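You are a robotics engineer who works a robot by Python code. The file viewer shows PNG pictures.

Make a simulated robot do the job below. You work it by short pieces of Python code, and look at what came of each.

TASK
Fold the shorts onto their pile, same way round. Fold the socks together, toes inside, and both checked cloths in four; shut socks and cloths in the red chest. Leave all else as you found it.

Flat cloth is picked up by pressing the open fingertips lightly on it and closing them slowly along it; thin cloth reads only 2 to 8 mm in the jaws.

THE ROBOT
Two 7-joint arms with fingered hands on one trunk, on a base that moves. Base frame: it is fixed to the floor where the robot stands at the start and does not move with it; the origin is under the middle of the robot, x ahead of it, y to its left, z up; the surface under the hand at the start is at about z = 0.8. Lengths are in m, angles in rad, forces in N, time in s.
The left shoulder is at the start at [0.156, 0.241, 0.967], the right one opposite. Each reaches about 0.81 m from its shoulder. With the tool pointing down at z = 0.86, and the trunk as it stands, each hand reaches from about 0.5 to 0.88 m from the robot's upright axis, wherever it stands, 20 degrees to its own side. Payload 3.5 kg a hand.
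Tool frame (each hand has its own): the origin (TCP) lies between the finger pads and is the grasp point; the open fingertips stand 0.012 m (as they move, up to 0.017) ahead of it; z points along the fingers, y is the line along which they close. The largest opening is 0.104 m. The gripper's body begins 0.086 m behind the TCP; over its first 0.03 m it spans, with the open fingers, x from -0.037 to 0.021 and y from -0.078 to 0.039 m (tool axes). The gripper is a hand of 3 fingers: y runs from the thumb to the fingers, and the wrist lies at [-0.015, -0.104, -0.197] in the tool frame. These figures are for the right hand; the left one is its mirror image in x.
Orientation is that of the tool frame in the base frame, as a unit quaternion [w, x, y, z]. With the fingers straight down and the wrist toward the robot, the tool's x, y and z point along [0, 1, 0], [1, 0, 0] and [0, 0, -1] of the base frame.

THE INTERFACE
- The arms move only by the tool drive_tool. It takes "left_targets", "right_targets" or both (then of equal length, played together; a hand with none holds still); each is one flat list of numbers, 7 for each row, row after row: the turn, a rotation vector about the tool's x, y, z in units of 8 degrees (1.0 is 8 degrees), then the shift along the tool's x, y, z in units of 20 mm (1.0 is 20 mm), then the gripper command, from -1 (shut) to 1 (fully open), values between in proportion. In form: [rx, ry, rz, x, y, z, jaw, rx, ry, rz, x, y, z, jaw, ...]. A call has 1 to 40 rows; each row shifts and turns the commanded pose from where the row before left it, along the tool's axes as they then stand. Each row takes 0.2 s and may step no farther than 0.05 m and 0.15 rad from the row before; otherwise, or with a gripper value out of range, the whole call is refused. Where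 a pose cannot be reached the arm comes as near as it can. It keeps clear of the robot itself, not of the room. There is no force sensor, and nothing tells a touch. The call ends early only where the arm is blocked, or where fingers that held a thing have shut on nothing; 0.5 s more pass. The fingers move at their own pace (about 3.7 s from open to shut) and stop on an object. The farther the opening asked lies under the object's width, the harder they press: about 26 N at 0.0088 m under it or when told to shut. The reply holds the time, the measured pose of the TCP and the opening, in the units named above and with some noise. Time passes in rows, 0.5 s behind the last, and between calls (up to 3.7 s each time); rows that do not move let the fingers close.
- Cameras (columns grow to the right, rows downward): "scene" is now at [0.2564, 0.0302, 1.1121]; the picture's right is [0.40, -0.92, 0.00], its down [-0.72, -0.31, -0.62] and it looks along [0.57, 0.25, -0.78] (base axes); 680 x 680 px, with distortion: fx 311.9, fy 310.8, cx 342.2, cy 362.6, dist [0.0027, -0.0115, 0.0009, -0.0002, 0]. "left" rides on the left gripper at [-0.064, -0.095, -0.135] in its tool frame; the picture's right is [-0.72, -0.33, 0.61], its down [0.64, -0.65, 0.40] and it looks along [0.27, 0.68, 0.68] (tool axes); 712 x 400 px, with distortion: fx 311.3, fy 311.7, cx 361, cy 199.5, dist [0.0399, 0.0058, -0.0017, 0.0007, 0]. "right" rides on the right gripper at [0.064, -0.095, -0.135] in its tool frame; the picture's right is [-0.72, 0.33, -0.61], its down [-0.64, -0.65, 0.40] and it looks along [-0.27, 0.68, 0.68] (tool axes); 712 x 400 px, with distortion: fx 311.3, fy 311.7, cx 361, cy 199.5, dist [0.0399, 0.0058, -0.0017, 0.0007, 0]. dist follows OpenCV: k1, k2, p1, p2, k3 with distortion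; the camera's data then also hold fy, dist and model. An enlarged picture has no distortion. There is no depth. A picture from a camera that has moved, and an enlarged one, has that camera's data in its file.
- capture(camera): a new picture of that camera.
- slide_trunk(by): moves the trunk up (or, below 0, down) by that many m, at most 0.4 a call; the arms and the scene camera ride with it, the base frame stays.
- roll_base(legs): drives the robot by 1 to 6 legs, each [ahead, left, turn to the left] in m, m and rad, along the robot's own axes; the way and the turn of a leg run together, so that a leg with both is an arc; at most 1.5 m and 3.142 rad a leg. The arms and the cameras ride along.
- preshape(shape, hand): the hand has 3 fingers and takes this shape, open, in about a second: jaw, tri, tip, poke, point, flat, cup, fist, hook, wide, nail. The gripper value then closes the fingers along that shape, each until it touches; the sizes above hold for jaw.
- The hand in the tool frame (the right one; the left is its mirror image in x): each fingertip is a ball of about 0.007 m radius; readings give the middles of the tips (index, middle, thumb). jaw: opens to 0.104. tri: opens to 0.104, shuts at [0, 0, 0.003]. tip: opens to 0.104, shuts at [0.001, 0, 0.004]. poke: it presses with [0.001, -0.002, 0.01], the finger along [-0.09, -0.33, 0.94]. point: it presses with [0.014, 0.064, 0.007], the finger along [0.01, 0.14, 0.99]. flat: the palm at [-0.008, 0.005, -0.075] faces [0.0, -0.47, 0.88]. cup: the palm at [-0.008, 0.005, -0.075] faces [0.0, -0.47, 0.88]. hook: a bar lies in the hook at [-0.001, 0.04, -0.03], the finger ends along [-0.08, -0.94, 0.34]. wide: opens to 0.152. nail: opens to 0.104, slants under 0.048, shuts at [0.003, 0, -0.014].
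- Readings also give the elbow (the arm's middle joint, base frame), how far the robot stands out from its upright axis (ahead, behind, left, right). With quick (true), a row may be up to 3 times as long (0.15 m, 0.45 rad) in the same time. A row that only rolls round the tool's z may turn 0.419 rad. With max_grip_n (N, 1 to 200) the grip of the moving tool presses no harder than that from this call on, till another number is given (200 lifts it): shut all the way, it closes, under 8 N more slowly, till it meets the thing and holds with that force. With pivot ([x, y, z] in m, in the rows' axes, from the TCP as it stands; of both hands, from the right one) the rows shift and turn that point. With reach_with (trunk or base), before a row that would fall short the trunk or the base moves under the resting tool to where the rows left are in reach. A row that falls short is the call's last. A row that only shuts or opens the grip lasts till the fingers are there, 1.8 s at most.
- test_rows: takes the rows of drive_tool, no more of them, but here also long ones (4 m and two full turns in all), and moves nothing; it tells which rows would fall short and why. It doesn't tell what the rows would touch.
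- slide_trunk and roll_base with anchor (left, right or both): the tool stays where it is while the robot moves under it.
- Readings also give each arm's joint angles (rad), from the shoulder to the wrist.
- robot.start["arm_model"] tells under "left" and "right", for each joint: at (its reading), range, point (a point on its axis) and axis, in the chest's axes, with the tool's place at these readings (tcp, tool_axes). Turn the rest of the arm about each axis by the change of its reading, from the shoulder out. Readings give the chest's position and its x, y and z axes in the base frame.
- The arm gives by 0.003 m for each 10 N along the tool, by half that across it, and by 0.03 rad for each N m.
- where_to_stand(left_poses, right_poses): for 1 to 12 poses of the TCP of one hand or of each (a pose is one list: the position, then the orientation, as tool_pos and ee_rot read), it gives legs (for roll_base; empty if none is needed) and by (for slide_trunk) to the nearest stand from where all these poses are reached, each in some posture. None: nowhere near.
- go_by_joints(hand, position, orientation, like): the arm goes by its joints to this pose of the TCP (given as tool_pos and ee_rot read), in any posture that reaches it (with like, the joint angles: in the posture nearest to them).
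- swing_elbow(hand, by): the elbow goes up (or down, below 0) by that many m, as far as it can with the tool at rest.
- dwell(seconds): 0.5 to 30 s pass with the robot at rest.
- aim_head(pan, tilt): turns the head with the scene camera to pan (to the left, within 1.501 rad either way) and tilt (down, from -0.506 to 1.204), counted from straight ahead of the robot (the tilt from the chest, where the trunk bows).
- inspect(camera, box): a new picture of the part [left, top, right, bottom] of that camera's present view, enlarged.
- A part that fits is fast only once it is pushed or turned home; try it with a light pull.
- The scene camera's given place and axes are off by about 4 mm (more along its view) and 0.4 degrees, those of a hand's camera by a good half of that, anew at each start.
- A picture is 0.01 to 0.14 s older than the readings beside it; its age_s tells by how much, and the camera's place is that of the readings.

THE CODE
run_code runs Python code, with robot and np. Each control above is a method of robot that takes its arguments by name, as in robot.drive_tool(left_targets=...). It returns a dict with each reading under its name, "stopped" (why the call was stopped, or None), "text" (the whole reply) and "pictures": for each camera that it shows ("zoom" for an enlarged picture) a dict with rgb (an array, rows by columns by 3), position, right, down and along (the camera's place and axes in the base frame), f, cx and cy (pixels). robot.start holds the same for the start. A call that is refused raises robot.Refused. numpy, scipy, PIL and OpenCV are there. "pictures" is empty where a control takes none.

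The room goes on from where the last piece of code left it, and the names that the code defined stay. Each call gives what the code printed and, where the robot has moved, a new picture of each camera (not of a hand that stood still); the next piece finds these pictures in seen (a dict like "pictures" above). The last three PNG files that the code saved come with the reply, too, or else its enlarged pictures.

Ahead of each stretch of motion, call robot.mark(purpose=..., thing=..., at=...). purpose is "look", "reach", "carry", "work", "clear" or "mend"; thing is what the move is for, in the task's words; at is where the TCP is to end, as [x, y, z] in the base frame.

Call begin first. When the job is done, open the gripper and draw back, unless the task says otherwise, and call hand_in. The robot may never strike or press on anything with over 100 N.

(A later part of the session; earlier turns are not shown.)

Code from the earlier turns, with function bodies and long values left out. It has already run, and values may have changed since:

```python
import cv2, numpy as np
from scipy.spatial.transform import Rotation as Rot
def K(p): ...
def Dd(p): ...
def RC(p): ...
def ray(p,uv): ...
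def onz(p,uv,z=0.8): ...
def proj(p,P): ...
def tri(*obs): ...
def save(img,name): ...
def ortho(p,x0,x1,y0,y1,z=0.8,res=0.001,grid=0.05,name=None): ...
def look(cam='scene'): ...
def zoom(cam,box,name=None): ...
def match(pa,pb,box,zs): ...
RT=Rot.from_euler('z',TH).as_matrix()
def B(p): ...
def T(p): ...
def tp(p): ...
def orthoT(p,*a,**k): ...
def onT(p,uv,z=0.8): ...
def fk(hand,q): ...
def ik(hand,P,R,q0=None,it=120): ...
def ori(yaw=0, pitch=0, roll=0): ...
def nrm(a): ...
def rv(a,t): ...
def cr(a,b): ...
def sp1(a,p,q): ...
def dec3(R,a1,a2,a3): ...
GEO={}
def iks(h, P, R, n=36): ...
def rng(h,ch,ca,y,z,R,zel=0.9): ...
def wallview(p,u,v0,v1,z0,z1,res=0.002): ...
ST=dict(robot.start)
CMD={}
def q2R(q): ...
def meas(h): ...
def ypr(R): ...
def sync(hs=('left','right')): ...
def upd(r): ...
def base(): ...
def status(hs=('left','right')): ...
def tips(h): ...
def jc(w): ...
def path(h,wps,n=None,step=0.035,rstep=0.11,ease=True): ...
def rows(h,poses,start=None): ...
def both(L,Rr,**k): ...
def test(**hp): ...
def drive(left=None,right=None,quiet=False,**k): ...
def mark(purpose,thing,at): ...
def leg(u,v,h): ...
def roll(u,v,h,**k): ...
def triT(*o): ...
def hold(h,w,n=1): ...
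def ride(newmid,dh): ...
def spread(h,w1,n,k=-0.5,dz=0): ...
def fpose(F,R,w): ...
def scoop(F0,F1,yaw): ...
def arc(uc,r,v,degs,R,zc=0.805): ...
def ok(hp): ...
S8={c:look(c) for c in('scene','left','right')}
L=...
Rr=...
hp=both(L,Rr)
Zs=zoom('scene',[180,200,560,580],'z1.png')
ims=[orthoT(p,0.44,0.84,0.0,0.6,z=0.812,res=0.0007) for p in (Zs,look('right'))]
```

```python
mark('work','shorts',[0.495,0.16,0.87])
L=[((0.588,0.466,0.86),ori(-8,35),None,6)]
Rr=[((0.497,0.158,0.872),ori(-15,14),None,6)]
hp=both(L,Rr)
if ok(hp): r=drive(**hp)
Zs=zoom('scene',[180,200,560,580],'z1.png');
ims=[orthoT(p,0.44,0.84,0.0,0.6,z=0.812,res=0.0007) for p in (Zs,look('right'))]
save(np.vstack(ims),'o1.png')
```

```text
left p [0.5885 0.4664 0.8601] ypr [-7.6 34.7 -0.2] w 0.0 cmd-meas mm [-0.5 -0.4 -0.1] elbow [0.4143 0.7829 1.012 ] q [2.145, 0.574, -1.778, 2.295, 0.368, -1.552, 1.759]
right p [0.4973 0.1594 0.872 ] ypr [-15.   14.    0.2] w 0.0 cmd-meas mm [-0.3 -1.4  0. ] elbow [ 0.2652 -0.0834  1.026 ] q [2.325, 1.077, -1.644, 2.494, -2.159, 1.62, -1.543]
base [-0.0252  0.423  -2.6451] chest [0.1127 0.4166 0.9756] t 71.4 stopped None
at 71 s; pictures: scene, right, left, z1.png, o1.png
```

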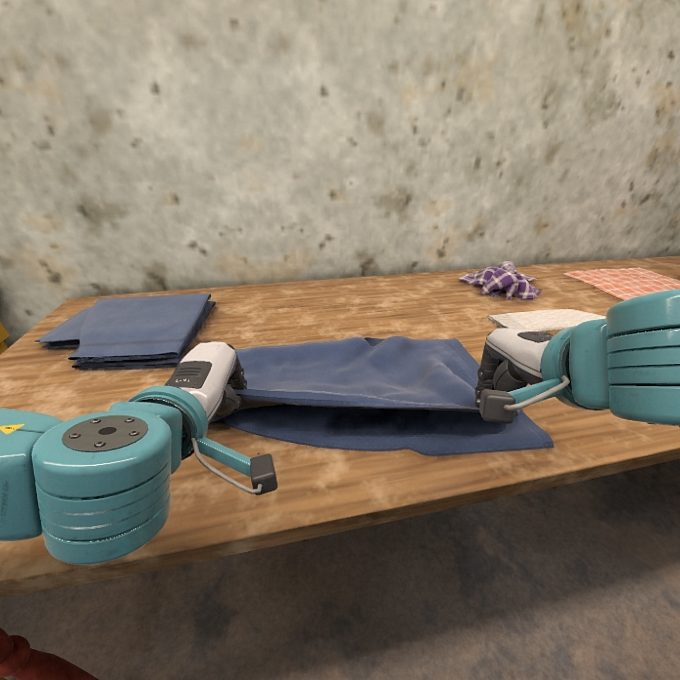

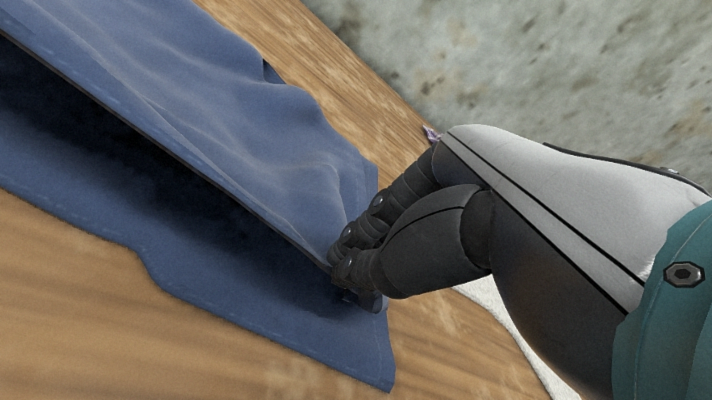

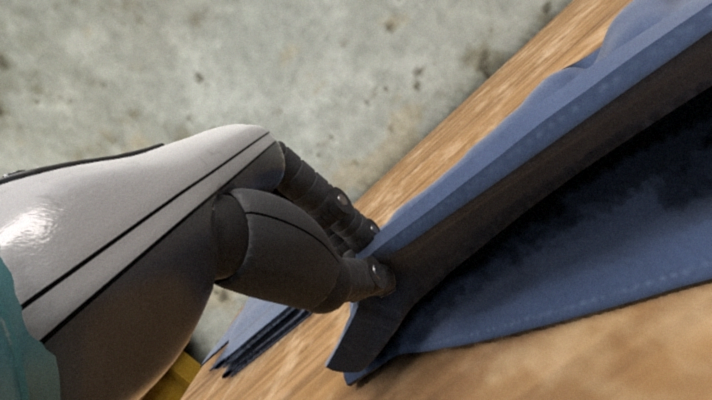

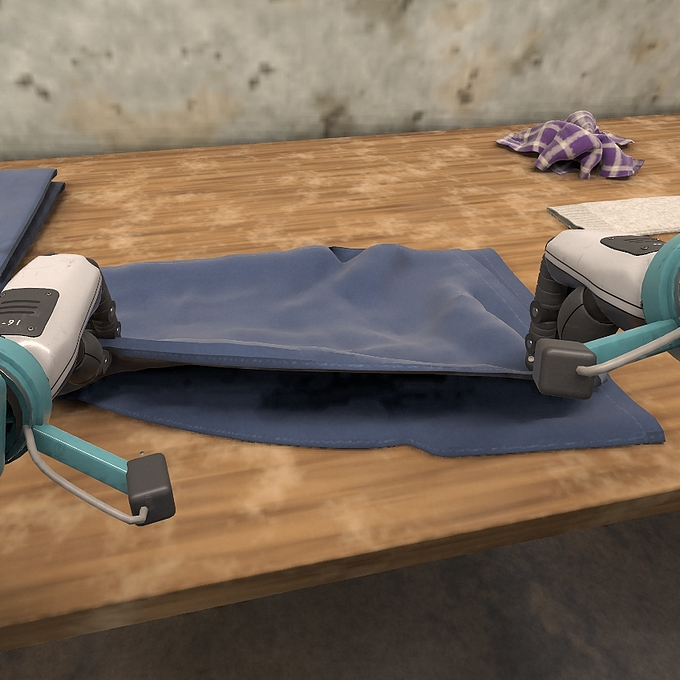

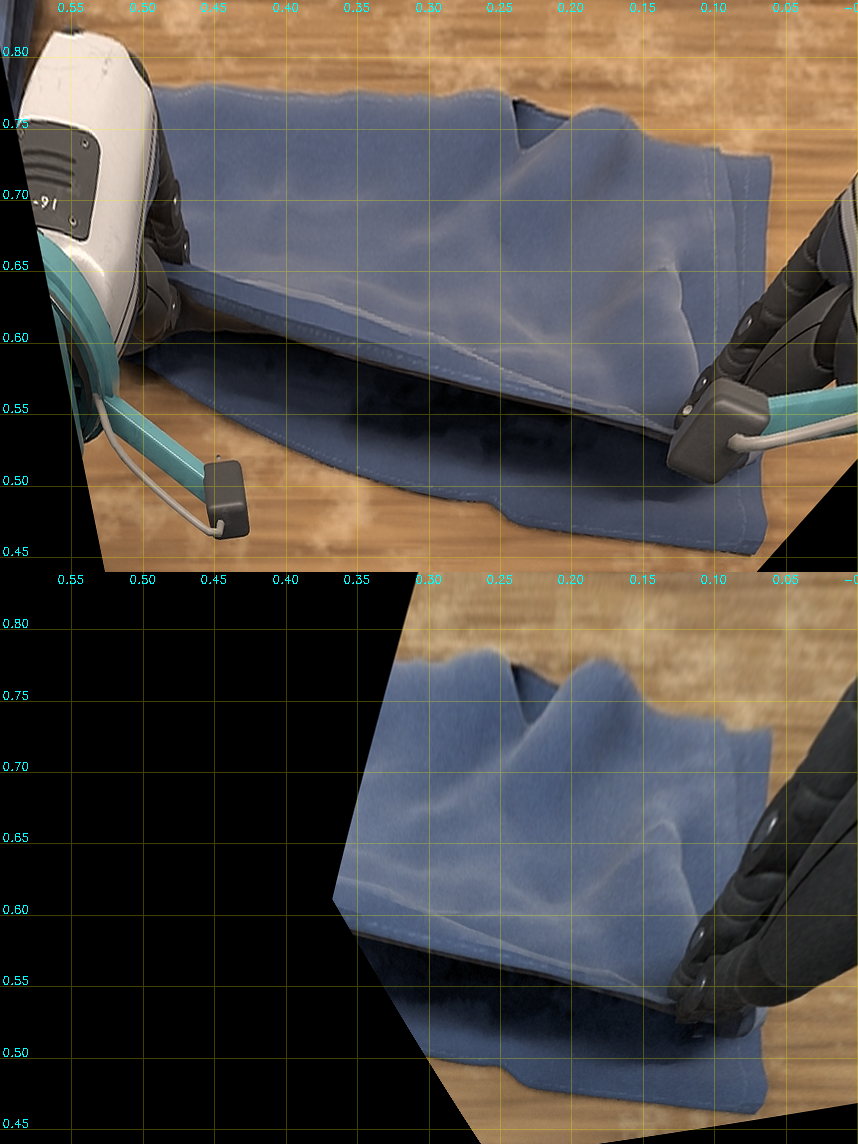

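```python
mark('work','shorts',[0.487,0.158,0.838])
L=[((0.578,0.466,0.836),ori(-8,33),None,4)]
Rr=[((0.486,0.157,0.838),ori(-10,8),None,4)]
hp=both(L,Rr)
if ok(hp): r=drive(**hp)
mark('clear','shorts',[0.50,0.09,0.95])
L=[(None,None,0.03,5),((0.555,0.468,0.85),None,0.04,3),((0.58,0.50,0.96),ori(0,10),0.05,4)]
Rr=[(None,None,0.03,5),((0.472,0.157,0.865),ori(-8,0),0.04,3),((0.50,0.09,0.95),ori(0,0),0.05,4)]
hp=both(L,Rr,ease=False)
if ok(hp): r=drive(**hp)
Zs=zoom('scene',[180,200,560,580],'z1.png');
ims=[orthoT(p,0.42,0.84,0.0,0.6,z=0.812,res=0.0007) for p in (Zs,look('right'))]
save(np.vstack(ims),'o1.png')
```

```text
left p [0.5786 0.4663 0.8361] ypr [-7.7 33.  -0.1] w 0.0 cmd-meas mm [-0.6 -0.3 -0.1] elbow [0.417  0.7813 0.998 ] q [2.094, 0.567, -1.798, 2.313, 0.337, -1.576, 1.778]
right p [0.486  0.1588 0.8384] ypr [-10.1   8.3   0.3] w 0.0 cmd-meas mm [ 0.  -1.8 -0.4] elbow [ 0.2515 -0.0947  1.01  ] q [2.258, 1.147, -1.665, 2.496, -2.142, 1.504, -1.642]
base [-0.0252  0.423  -2.6451] chest [0.1126 0.4165 0.9756] t 72.7 stopped None
left p [0.5807 0.5013 0.9593] ypr [-0.1 10.2 -0.2] w 0.049 cmd-meas mm [-0.7 -1.3  0.7] elbow [0.3936 0.7865 1.076 ] q [2.379, 0.583, -1.464, 1.962, 1.206, -1.618, 1.389]
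right p [0.4997 0.0903 0.95  ] ypr [-0.2 -0.2  0. ] w 0.0488 cmd-meas mm [ 0.3 -0.3  0. ] elbow [ 0.2165 -0.1043  1.03  ] q [2.482, 1.234, -1.501, 2.077, -1.611, 1.527, -2.337]
base [-0.0252  0.423  -2.6451] chest [0.1138 0.4166 0.9731] t 77.2 stopped None
at 77 s; pictures: scene, right, left, z1.png, o1.png
```

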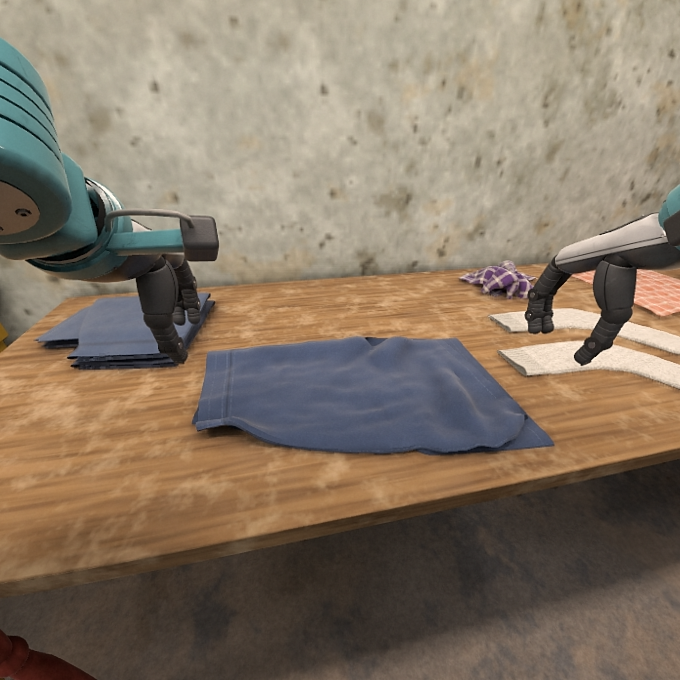

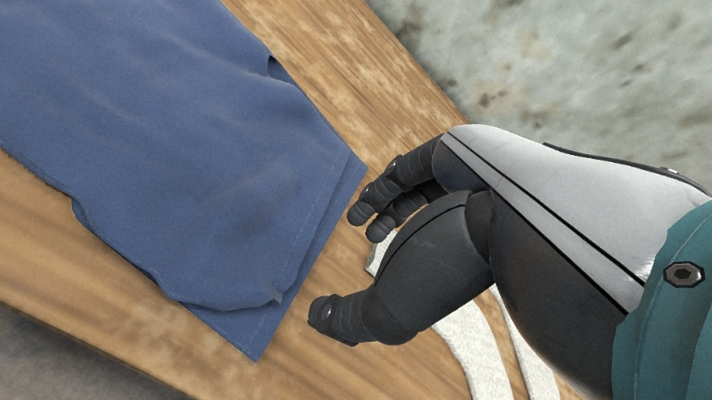

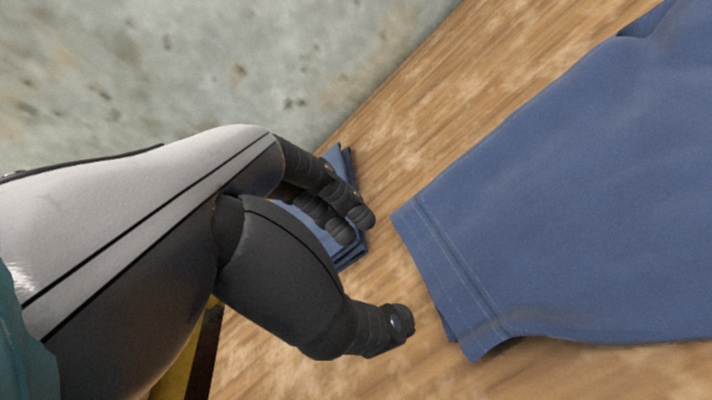

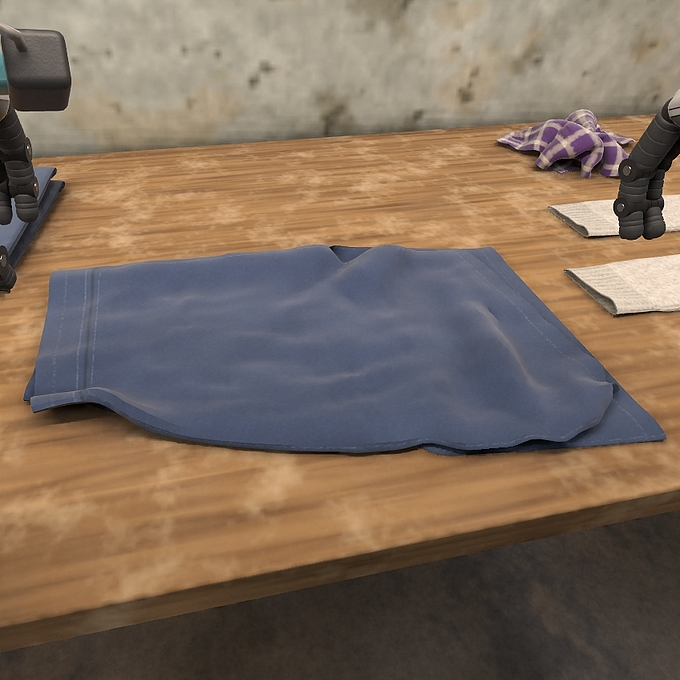

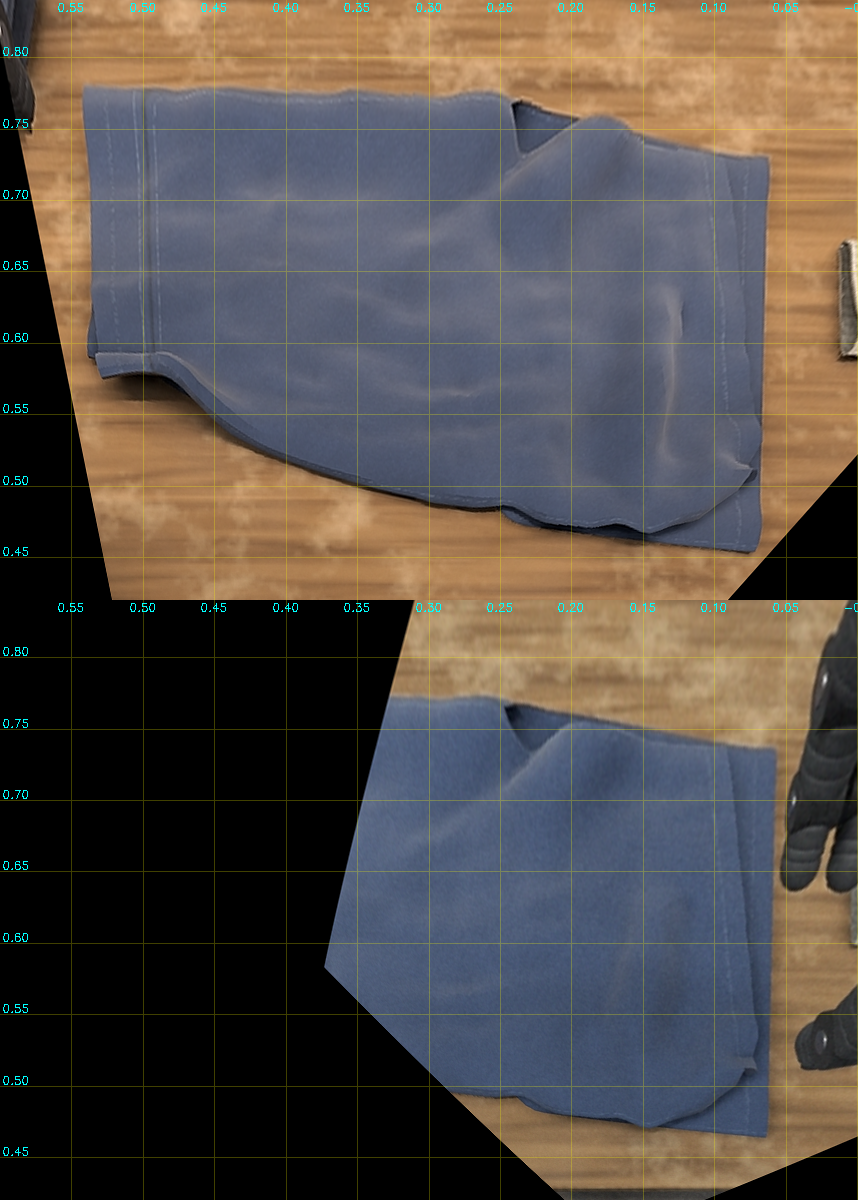

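```python
S9={c:look(c) for c in('scene','left','right')}
Za=zoom('right',[140,220,340,380],'z1.png');Zb=zoom('scene',[440,365,560,485],'z2.png');Zc=zoom('scene',[170,345,290,465],'z3.png')
```

```text
at 77 s; pictures: z1.png, z2.png, z3.png
```

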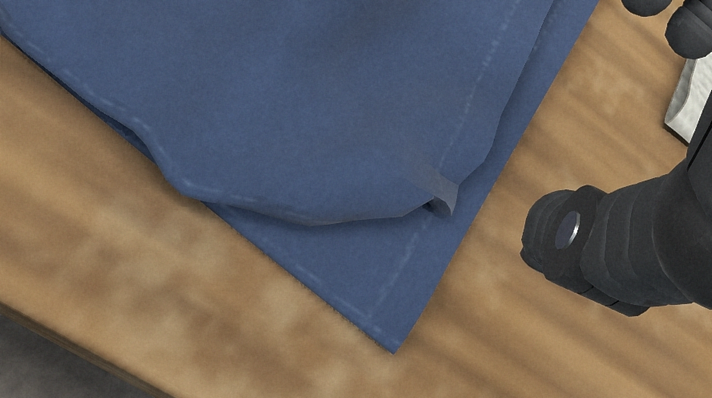

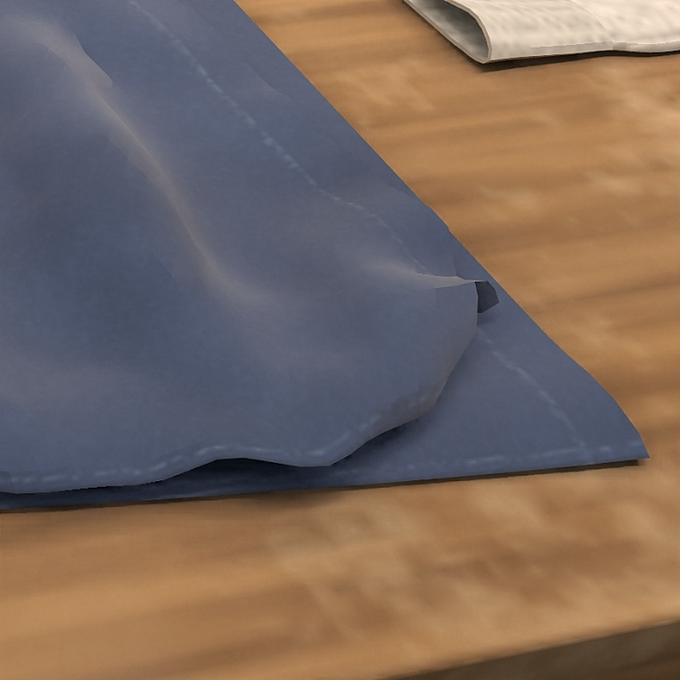

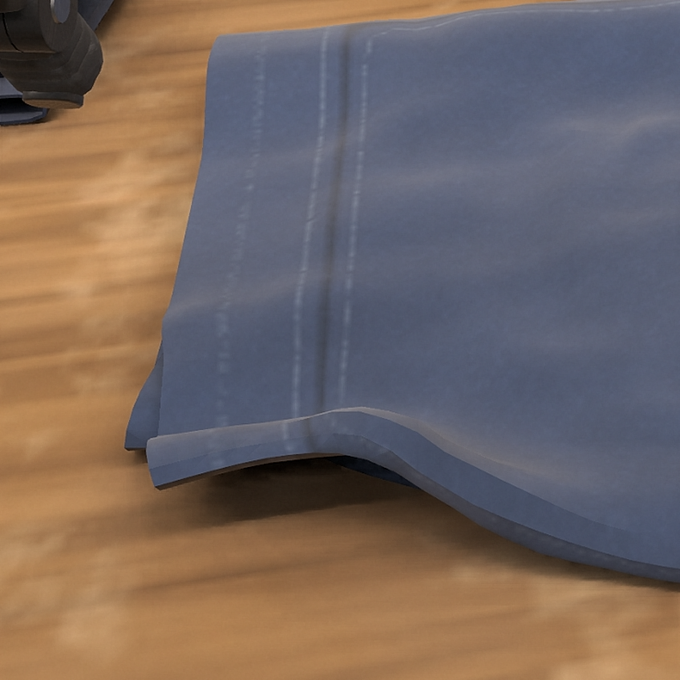

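```python
def relpose(bp,p,R):
    b=base();a=np.radians(b[2]-bp[2]);M=Rot.from_euler('z',a).as_matrix()
    return M@(np.array(p)-[bp[0],bp[1],0])+[b[0],b[1],0],M@R
def testrel(bp,L=None,Rr=None):
    hp={h:[relpose(bp,p,R)+(w,) for p,R,w in ps] for h,ps in(('left',L),('right',Rr)) if ps}
    t=robot.test_rows(**{h+'_targets':rows(h,p) for h,p in hp.items()})['text']
    print(bp,[l for l in t.split('\n') if 'fingertips' not in l])
def seq(u,yaw,vs): return [((u,v,z),ori(yaw,pi),0.04) for v,z,pi in vs]
up=[(0.508,0.9,0),(0.508,0.811,0),(0.41,0.93,5)]
dn=[(0.15,0.93,10),(0.045,0.84,15)]
for bp in((0.175,0.0,45),(0.175,0.05,45),(0.175,0.0,55)):
    testrel(bp,seq(0.612,68,up),seq(0.745,110,up))
    testrel((bp[0],bp[1]-0.26,bp[2]),seq(0.612,68,dn),seq(0.745,110,dn))
```

```text
(0.175, 0.0, 45) ['right hand would fall short: row 1, 2, 3 (row 1: joint 7 at its end (1 is at the shoulder); short by 0.138 m and 0.419 rad; another posture of the arm reaches the last pose; with reach_with the robot looks for a place from which the rows are in reach)']
(0.175, -0.26, 45) ['right hand would fall short: row 1, 2 (row 1: joint 7 at its end (1 is at the shoulder); short by 0.092 m and 0.419 rad; another posture of the arm reaches the last pose; with reach_with the robot looks for a place from which the rows are in reach)']
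(0.175, 0.05, 45) ['right hand would fall short: row 1, 2, 3 (row 1: joint 7 at its end (1 is at the shoulder); short by 0.114 m and 0.419 rad; another posture of the arm reaches the last pose; with reach_with the robot looks for a place from which the rows are in reach)']
(0.175, -0.21000000000000002, 45) ['right hand would fall short: row 1, 2 (row 1: joint 7 at its end (1 is at the shoulder); short by 0.074 m and 0.419 rad; another posture of the arm reaches the last pose; with reach_with the robot looks for a place from which the rows are in reach)']
(0.175, 0.0, 55) ['right hand would fall short: row 1, 2, 3 (row 1: joint 7 at its end (1 is at the shoulder); short by 0.099 m and 0.367 rad; another posture of the arm reaches the last pose; with reach_with the robot looks for a place from which the rows are in reach)']
(0.175, -0.26, 55) ['left hand would fall short: row 2 (row 2: joint 2 at its end (1 is at the shoulder); short by 0.038 m and 0.017 rad; no clear posture reaches the last pose from here; it does with the base -0.071 m ahead and -0.071 to the left; it does with the tool turned by [-0.227, -0.105, -0.07] rad about the base axes; with reach_with the robot looks for a place from which the rows are in reach)', 'right hand would fall short: row 1, 2 (row 1: joint 7 at its end (1 is at the shoulder); short by 0.057 m and 0.367 rad; another posture of the arm reaches the last pose; with reach_with the robot looks for a place from which the rows are in reach)']
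at 77 s; pictures: scene
```

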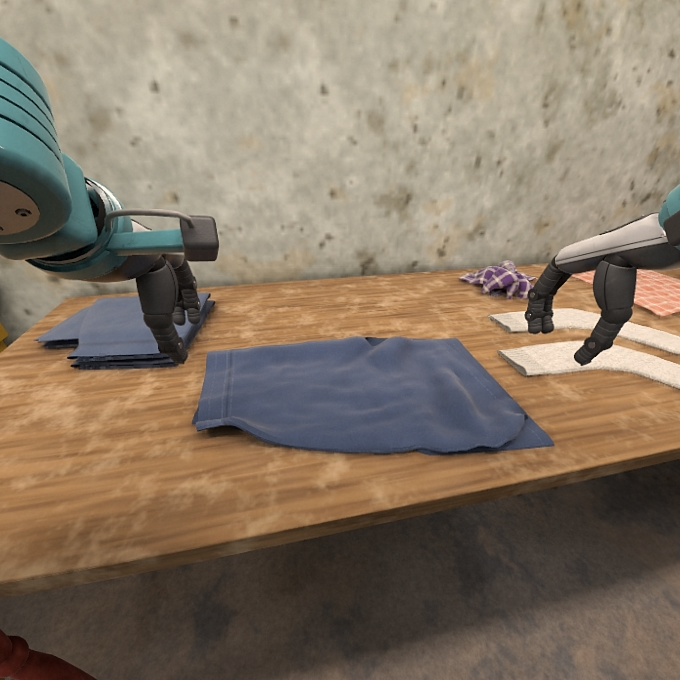

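```python
def iks2(h,P,R,sg=-1,n=72):
    g=GEO[h];old=g['at'][5]
    ax,pt=g['ax'],g['pt'];S=pt[1];W=P+R@g['wt'];d=np.linalg.norm(W-S)
    if d>g['d'][-1] or d<g['d'][0]: return []
    q4=np.interp(d,g['d'],g['q4']);R4=rv(ax[3],q4-g['at'][3]);w0=nrm(pt[3]+R4@(pt[5]-pt[3])-S);w=nrm(W-S)
    k=cr(w0,w);Ra=rv(nrm(k),np.arctan2(np.linalg.norm(k),w0@w));out=[]
    for ps in np.linspace(-np.pi,np.pi,n,endpoint=False):
        Rs=rv(w,ps)@Ra;Rw=(Rs@R4).T@R@g['Rt'].T
        for a in dec3(Rs,*ax[:3]):
            for b in dec3(Rw,*ax[4:]):
                q=np.r_[a,q4-g['at'][3],b]+g['at'];mid=(g['lo']+g['hi'])/2;q=(q-mid+np.pi)%(2*np.pi)-np.pi+mid
                mg=min((q-g['lo']).min(),(g['hi']-q).min())
                if mg>0 and q[5]*sg>0: out.append((q,S+Rs@(pt[3]-S),mg))
    return out
def chest(bp=None):
    ch=T(ST['chest position']);ca=RT.T@np.array(ST['chest axes']).T
    if bp is None: return ch,ca
    b=base();M=Rot.from_euler('z',bp[2]-b[2],degrees=True).as_matrix()
    return M@(ch-[b[0],b[1],0])+[bp[0],bp[1],0],M@ca
def best(h,p,R,bp=None,sg=-1,zel=1.04):
    ch,ca=chest(bp);s=iks2(h,ca.T@(np.array(p)-ch),ca.T@R,sg)
    s=[(q,ch+ca@e,mg) for q,e,mg in s if q[2]<0]
    if not s: return None
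    return min(s,key=lambda a:abs(a[1][2]-zel)+0.3*abs(a[0][2]+1.55)+2*max(0,0.15-a[2]))
for bp,vs in(((0.175,0.02,45),up),((0.175,-0.24,45),dn)):
    for h,u,yw in(('left',0.612,68),('right',0.745,110)):
        for p,R,w in seq(u,yw,vs):
            s=best(h,p,R,bp);print(h,p,None if s is None else (np.round(s[0],2),np.round(s[1],2),round(s[2],2)))
```

```text
left (0.612, 0.508, 0.9) (array([ 2.24,  0.18, -1.51,  1.43,  1.17, -1.76,  1.57]), array([0.3 , 0.52, 1.05]), np.float64(0.25))
left (0.612, 0.508, 0.811) (array([ 2.1 ,  0.2 , -1.61,  1.53,  1.07, -1.66,  1.7 ]), array([0.31, 0.54, 1.01]), np.float64(0.35))
left (0.612, 0.41, 0.93) (array([ 2.41, -0.01, -1.56,  1.51,  1.31, -1.83,  1.82]), array([0.33, 0.47, 1.1 ]), np.float64(0.17))
right (0.745, 0.508, 0.9) (array([ 2.19,  0.02, -1.55,  0.34,  2.09, -1.34, -0.81]), array([0.65, 0.19, 1.03]), np.float64(0.3))
right (0.745, 0.508, 0.811) (array([ 2.04,  0.17, -1.58,  0.65,  2.03, -1.13, -0.73]), array([0.69, 0.16, 0.99]), np.float64(0.57))
right (0.745, 0.41, 0.93) (array([ 2.27,  0.59, -1.58,  1.23,  2.1 , -1.16, -0.51]), array([0.74, 0.04, 1.05]), np.float64(0.7))
left (0.612, 0.15, 0.93) (array([ 2.41, -0.02, -1.57,  1.56,  1.24, -1.87,  1.86]), array([0.33, 0.21, 1.09]), np.float64(0.14))
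left (0.612, 0.045, 0.84) (array([ 2.3 , -0.32, -1.67,  1.6 ,  1.19, -1.95,  2.21]), array([0.39, 0.14, 1.05]), np.float64(0.06))
right (0.745, 0.15, 0.93) (array([ 2.25,  0.65, -1.57,  1.29,  2.14, -1.07, -0.53]), array([ 0.74, -0.24,  1.04]), np.float64(0.72))
right (0.745, 0.045, 0.84) (array([ 2.02,  1.1 , -1.52,  1.77,  2.09, -0.87, -0.62]), array([ 0.75, -0.36,  0.98]), np.float64(0.74))
at 77 s; pictures: none, as the robot has not moved
```

```python
def R2q(R): x,y,z,w=Rot.from_matrix(R).as_quat();return [float(w),float(x),float(y),float(z)]
def byjoints(h,p,R,like=None):
    k={} if like is None else dict(like=[float(x) for x in like])
    r=robot.go_by_joints(hand=h,position=[float(x) for x in B(p)],orientation=R2q(RT@R),**k);upd(r);sync((h,));status((h,));return r
mark('reach','shorts',[0.76,0.40,0.96])
r=roll(0.172,0.03,42)
s=best('right',(0.76,0.38,0.96),ori(100),zel=1.07);print(s)
r=byjoints('right',(0.76,0.38,0.96),ori(100),s[0])
```

```text
left p [0.5514 0.503  0.959 ] ypr [43.8 10.1 -0.2] w 0.049 cmd-meas mm [0. 0. 0.] elbow [0.2184 0.5784 1.076 ] q [2.379, 0.583, -1.464, 1.962, 1.206, -1.616, 1.389]
right p [0.7779 0.1508 0.9498] ypr [43.8 -0.2 -0.1] w 0.0488 cmd-meas mm [0. 0. 0.] elbow [ 0.7096 -0.186   1.03  ] q [2.482, 1.234, -1.501, 2.077, -1.611, 1.527, -2.337]
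base [ 0.1687  0.0252 41.1861] chest [0.2738 0.1179 0.9731] t 80.1 stopped None
(array([ 2.3538,  0.5181, -1.5886,  1.1642,  2.0363, -1.254 , -0.3489]), array([0.7205, 0.024 , 1.0701]), np.float64(0.6132771134792563))
right p [0.7606 0.3801 0.9604] ypr [100.   -0.   -0.1] w 0.0488 cmd-meas mm [0. 0. 0.] elbow [0.7242 0.0279 1.057 ] q [2.286, 0.515, -1.466, 1.162, 1.939, -1.309, -0.325]
base [ 0.1691  0.0248 41.1861] chest [0.2736 0.1175 0.974 ] t 85.5 stopped None
at 85 s; pictures: scene, right, left
```

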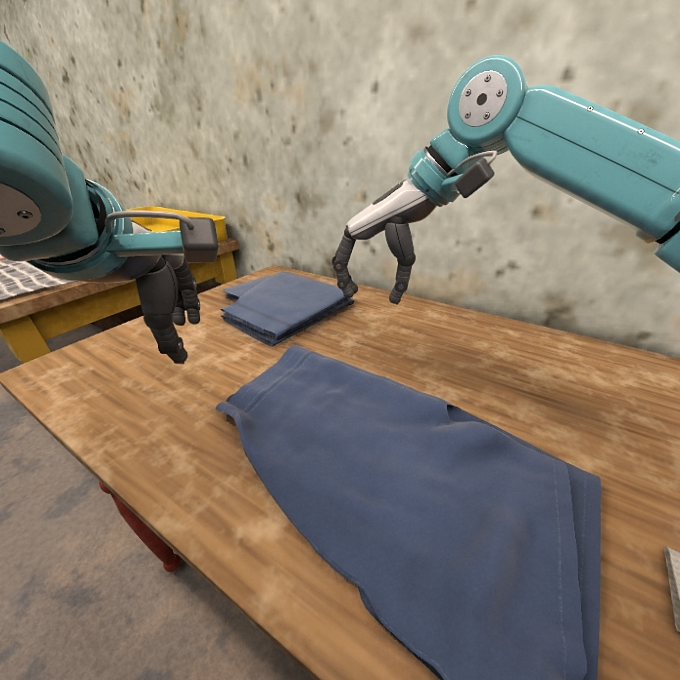

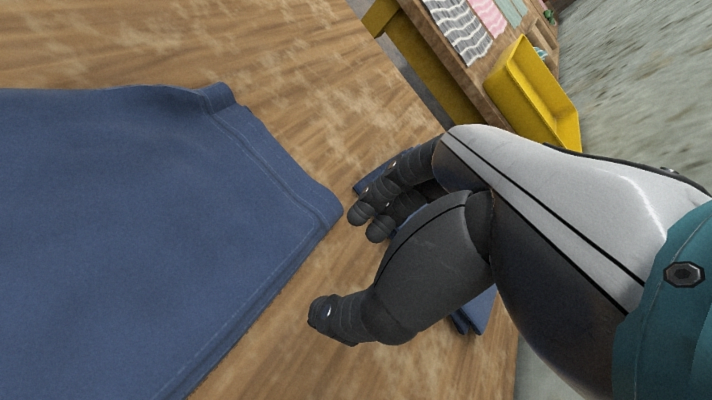

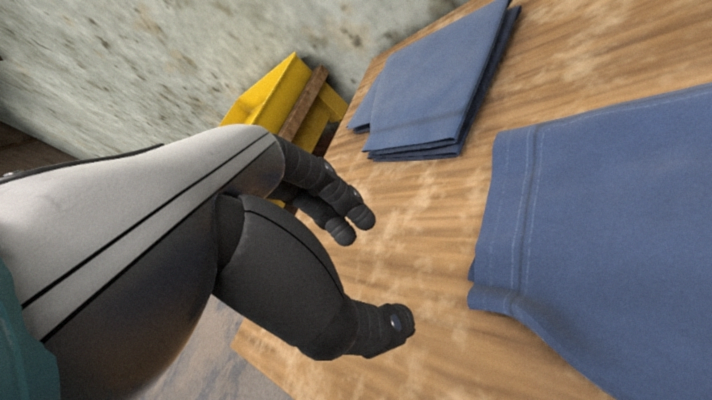

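```python
S10=dict(seen)
print(triT((S10['left'],(497,132)),(S10['right'],(343,211)),(S10['scene'],(296,346))))
print(triT((S10['left'],(468,303)),(S10['right'],(222,82)),(S10['scene'],(216,408))))
ims=[orthoT(S10[c],0.5,0.84,0.36,0.66,z=0.815,res=0.0006,grid=0.02) for c in('left','right')]
save(np.hstack(ims),'o1.png')
zoom('scene',[0,190,240,330],'z1.png');
```

```text
(array([0.7653, 0.5338, 0.8169]), array([2.7, 1.5, 4. ]))
(array([0.5699, 0.5237, 0.8191]), array([3.2, 0.3, 3.4]))
at 85 s; pictures: o1.png, z1.png
```

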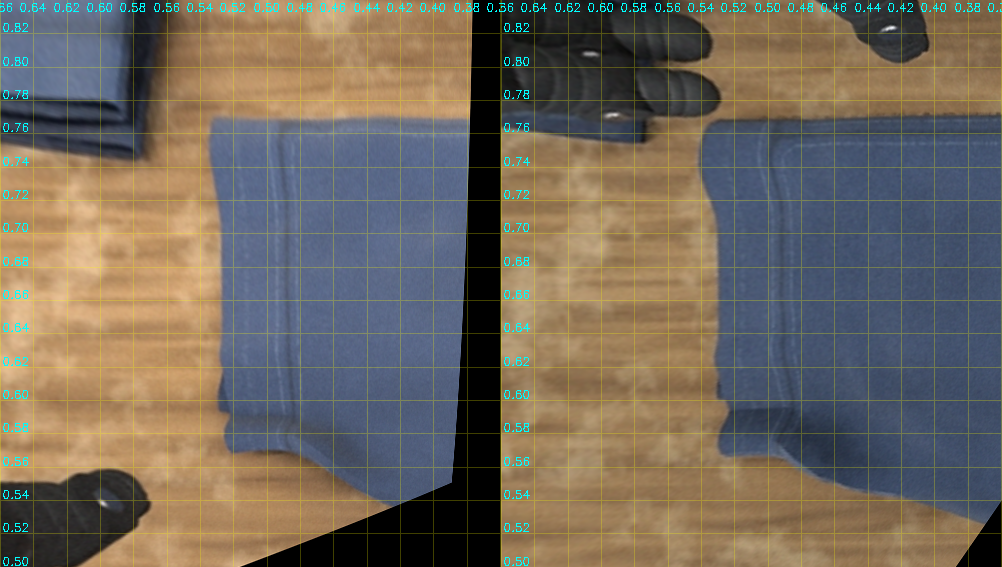

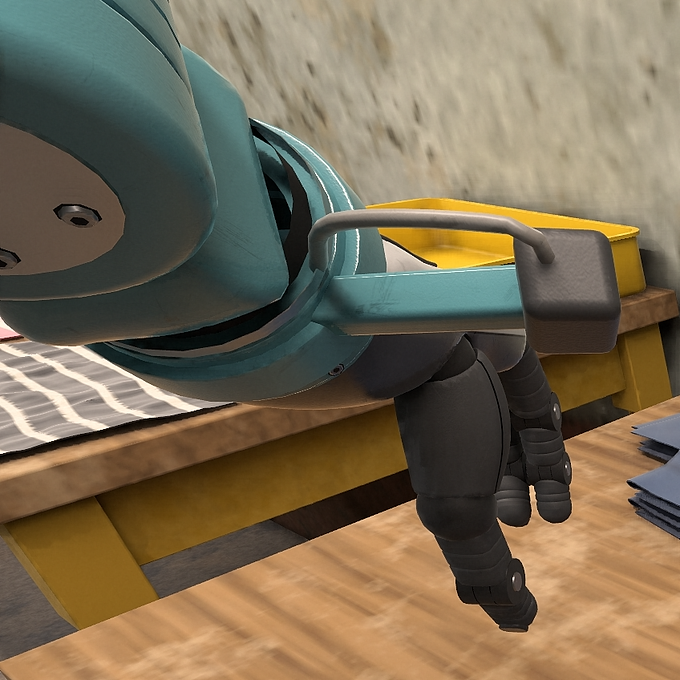

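```python
mark('reach','shorts',[0.742,0.513,0.811])
L=[((0.608,0.505,0.88),ori(66,0),0.045,6),((0.612,0.511,0.84),None,None,2),((0.612,0.511,0.811),None,None,4)]
Rr=[((0.747,0.50,0.88),ori(112,0),0.045,6),((0.746,0.513,0.84),None,None,2),((0.746,0.513,0.811),None,None,4)]
hp=both(L,Rr)
if ok(hp): r=drive(**hp)
print(tips('left'),tips('right'))
```

```text
right hand would fall short: row 7, 8 (row 7: the arm is stretched; short by 0.008 m and 0.017 rad; the last pose is in reach with the trunk moved by -0.05 m; with reach_with the robot looks for a place from which the rows are in reach)
left fingertips at the last pose, as now bent (base frame): [[0.498, 0.661, 0.808], [0.482, 0.664, 0.808], [0.48, 0.599, 0.81]]
right fingertips at the last pose, as now bent (base frame): [[0.594, 0.685, 0.808], [0.608, 0.695, 0.807], [0.635, 0.635, 0.808]]
[[0.5781 0.5204 0.9611]
 [0.5665 0.5331 0.9611]
 [0.5295 0.4811 0.9513]] [[0.7495 0.4107 0.9571]
 [0.7656 0.4134 0.9559]
 [0.7664 0.348  0.9577]]
at 85 s; pictures: scene
```

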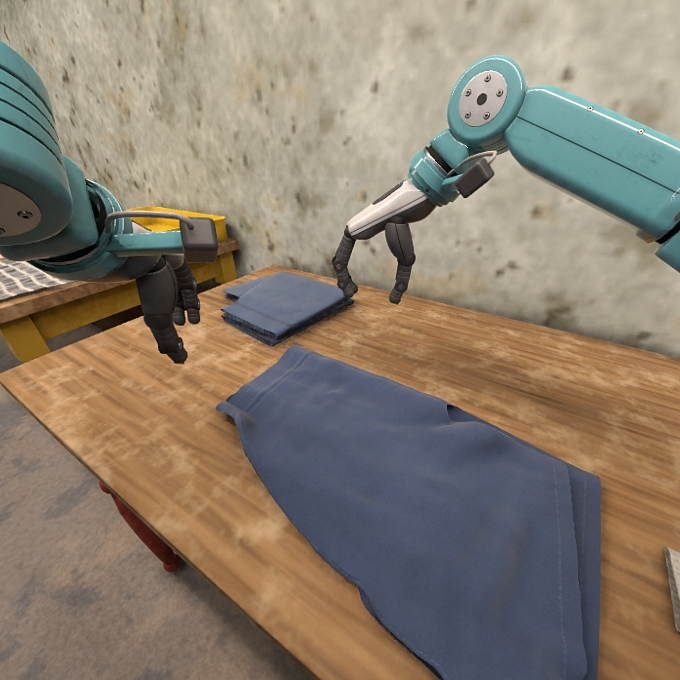

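```python
L=[((0.606,0.505,0.875),ori(62,0),0.045,6),((0.611,0.512,0.838),None,None,2),((0.611,0.512,0.811),None,None,4)]
Rr=[((0.745,0.485,0.87),ori(104,0),0.045,6),((0.743,0.511,0.838),None,None,2),((0.743,0.511,0.811),None,None,4)]
hp=both(L,Rr)
if ok(hp): r=drive(**hp)
print(tips('left'),tips('right'))
```

```text
left p [0.6109 0.5113 0.8153] ypr [62.1 -0.1 -0.2] w 0.0451 cmd-meas mm [ 0.1  0.7 -4.3] elbow [0.3005 0.5561 1.013 ] q [2.131, 0.335, -1.635, 1.641, 1.087, -1.607, 1.66]
right p [0.7419 0.5104 0.8154] ypr [104.1  -0.3  -0.3] w 0.0446 cmd-meas mm [ 1.1  0.6 -4.4] elbow [0.6582 0.1644 0.986 ] q [2.021, 0.021, -1.468, 0.517, 1.887, -1.148, -0.667]
base [ 0.1691  0.0248 41.1861] chest [0.2731 0.1171 0.9731] t 89.0 stopped None
[[0.6305 0.5347 0.8109]
 [0.6158 0.5436 0.8122]
 [0.5967 0.484  0.8128]] [[0.7294 0.5363 0.8115]
 [0.7452 0.5416 0.8113]
 [0.7489 0.4811 0.8125]]
at 89 s; pictures: scene, right, left
```

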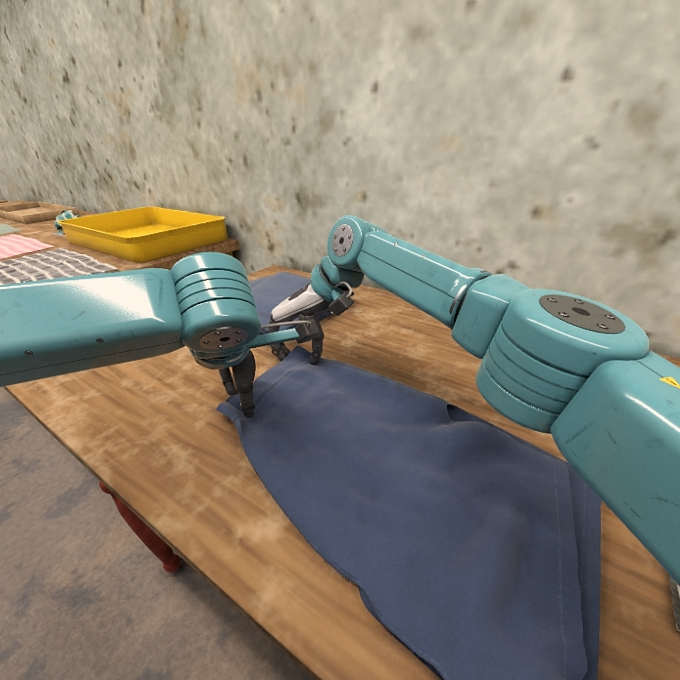

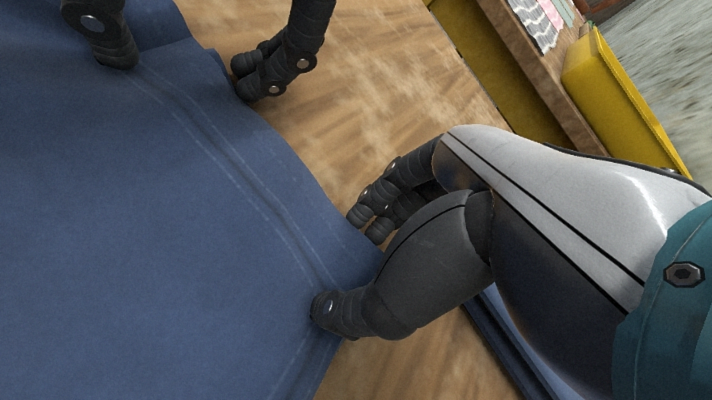

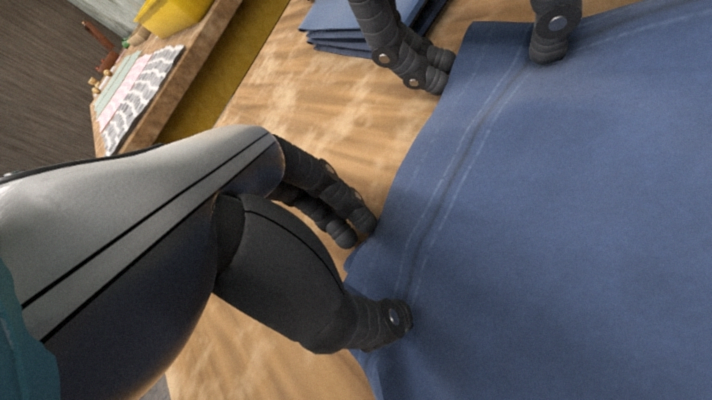

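```python
def closing(h,yaw,c0,c1,w0,zf,zt,n=None,roll_=0):
    """close with finger-tip centres commanded at height zf and thumb centre at zt; c: xy of the middle"""
    n=n or int(np.ceil(w0/0.005));out=[]
    for i in range(1,n+1):
        w=w0*(1-i/n);d=w+0.015
        pit=np.degrees(np.arcsin(np.clip((zf-zt+0.0012)/d,-0.6,0.6)))
        R=ori(yaw,pit,roll_);c=np.array(c0)+(np.array(c1)-c0)*i/n
        z=zf-(R@np.array([0,w/2+0.0072,0.0042]))[2]
        out.append((np.array([c[0],c[1],z]),R,w if w>0.011 else 0))
    return out+[out[-1]]*2
Lp=closing('left',62,(0.611,0.512),(0.610,0.510),0.045,0.8065,0.8108)
Rp=closing('right',104,(0.743,0.511),(0.7435,0.509),0.045,0.8065,0.8108)
print([ (np.round(p[2],4),ypr(R)[1]) for p,R,w in Lp])
mark('work','shorts',Rp[-1][0])
hp=dict(left=Lp,right=Rp)
if ok(hp): r=drive(**hp)
print(tips('left'),tips('right'))
zoom('right',[60,0,460,360],'z1.png');zoom('left',[290,0,640,360],'z2.png');
```

```text
[(np.float64(0.8122), np.float64(-3.2)), (np.float64(0.8122), np.float64(-3.6)), (np.float64(0.8122), np.float64(-4.0)), (np.float64(0.8122), np.float64(-4.4)), (np.float64(0.8122), np.float64(-5.1)), (np.float64(0.8122), np.float64(-5.9)), (np.float64(0.8122), np.float64(-7.1)), (np.float64(0.8122), np.float64(-8.9)), (np.float64(0.8121), np.float64(-11.9)), (np.float64(0.8121), np.float64(-11.9)), (np.float64(0.8121), np.float64(-11.9))]
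left p [0.6103 0.5104 0.8144] ypr [ 62.1 -11.9  -0.1] w 0.006 cmd-meas mm [-0.3 -0.4 -2.3] elbow [0.3042 0.5543 1.008 ] q [2.1, 0.319, -1.566, 1.468, 1.26, -1.602, 1.496]
right p [0.7374 0.5056 0.8138] ypr [103.9  -5.6   0. ] w 0.0074 cmd-meas mm [ 6.1  3.4 -1.7] elbow [0.6084 0.2031 0.992 ] q [2.07, -0.19, -1.803, 0.131, 2.229, -1.258, -0.824]
base [ 0.1691  0.0248 41.1861] chest [0.2729 0.1168 0.9747] t 92.1 stopped None
[[0.6242 0.5096 0.8093]
 [0.6057 0.5233 0.8097]
 [0.6092 0.5075 0.8153]] [[0.7321 0.5149 0.8095]
 [0.747  0.5169 0.8104]
 [0.7385 0.4999 0.814 ]]
at 93 s; pictures: scene, right, left, z1.png, z2.png
```

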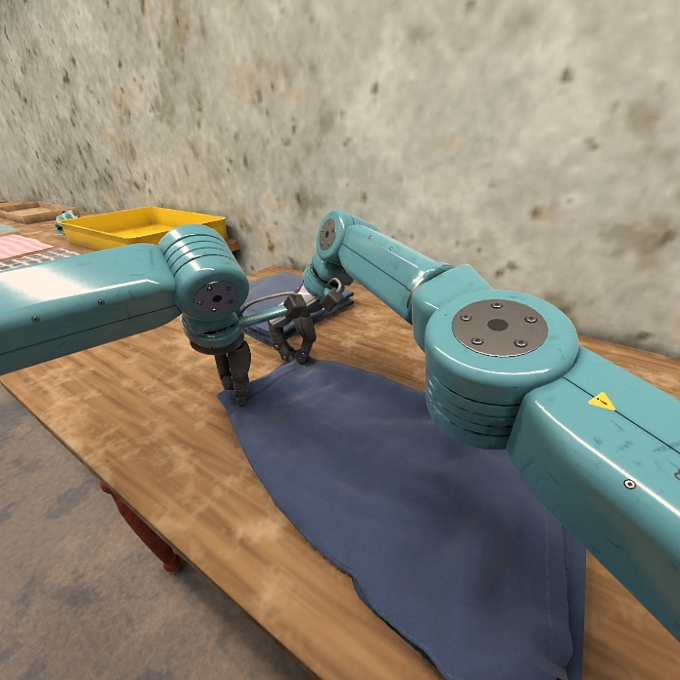

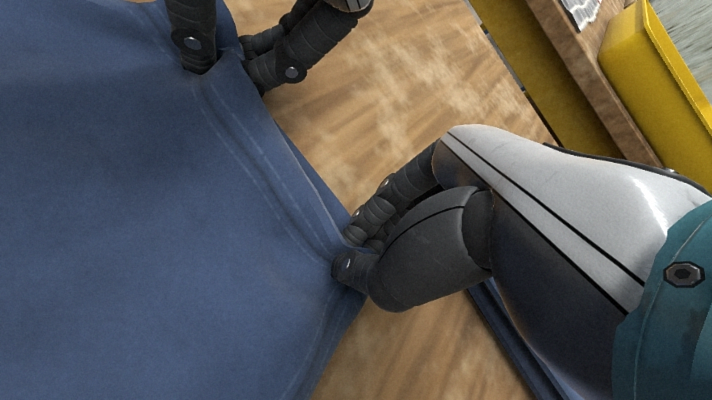

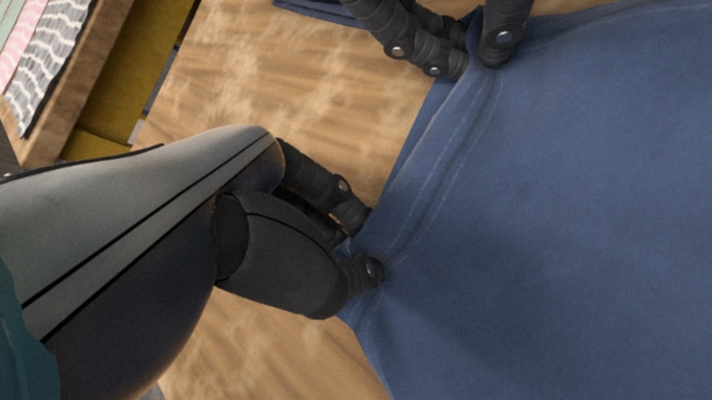

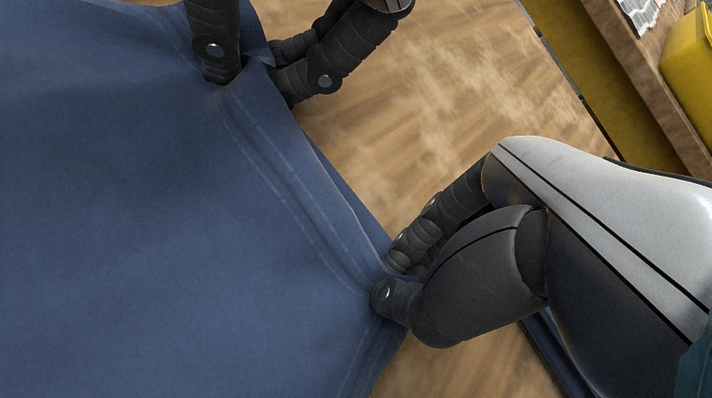

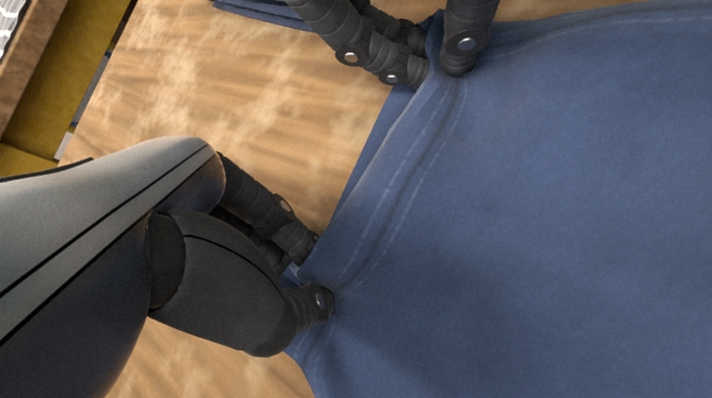

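```python
print(r['text'][-300:])
sync(('right',));CMD['right']=(CMD['right'][0],CMD['right'][1],0)
mark('work','shorts',[0.742,0.46,0.865])
L=[((0.611,0.50,0.832),ori(62,-6),None,2),((0.611,0.462,0.865),ori(62,0),None,3)]
Rr=[((0.740,0.495,0.832),ori(104,0),None,2),((0.742,0.46,0.865),ori(104,0),None,3)]
hp=both(L,Rr);r=drive(**hp)
zoom('right',[60,0,460,360],'z1.png');zoom('left',[290,0,640,360],'z2.png');zoom('scene',[180,300,360,480],'z3.png');
```

```text
0, 0.0]
trunk travel left (down, up): [-0.067, 0.687]
robot x, y, heading: [0.1597, 0.0608, 0.937]
stands out: [0.79, 0.24, 0.37, 0.3]
chest position: [0.2411, 0.1731, 0.9747]
chest axes: [[0.5475, 0.7457, -0.3797], [-0.8061, 0.5918, -0.0001], [0.2247, 0.3061, 0.9251]]
head pan, tilt: [-0.159, 0.62]
left p [0.6116 0.4622 0.8655] ypr [62.3  0.4 -0.1] w 0.0028 cmd-meas mm [-0.6 -0.2 -0.5] elbow [0.3181 0.5338 1.044 ] q [2.231, 0.239, -1.574, 1.655, 1.192, -1.73, 1.723]
right p [0.7413 0.4602 0.8618] ypr [104.1  -0.4   0.4] w 0.0067 cmd-meas mm [ 0.7 -0.2  3.2] elbow [0.7007 0.0976 1.038 ] q [2.231, 0.278, -1.77, 0.948, 2.159, -1.054, -0.518]
base [ 0.1691  0.0248 41.1861] chest [0.2741 0.1179 0.9728] t 94.9 stopped None
at 95 s; pictures: scene, right, left, z1.png, z2.png, z3.png
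```

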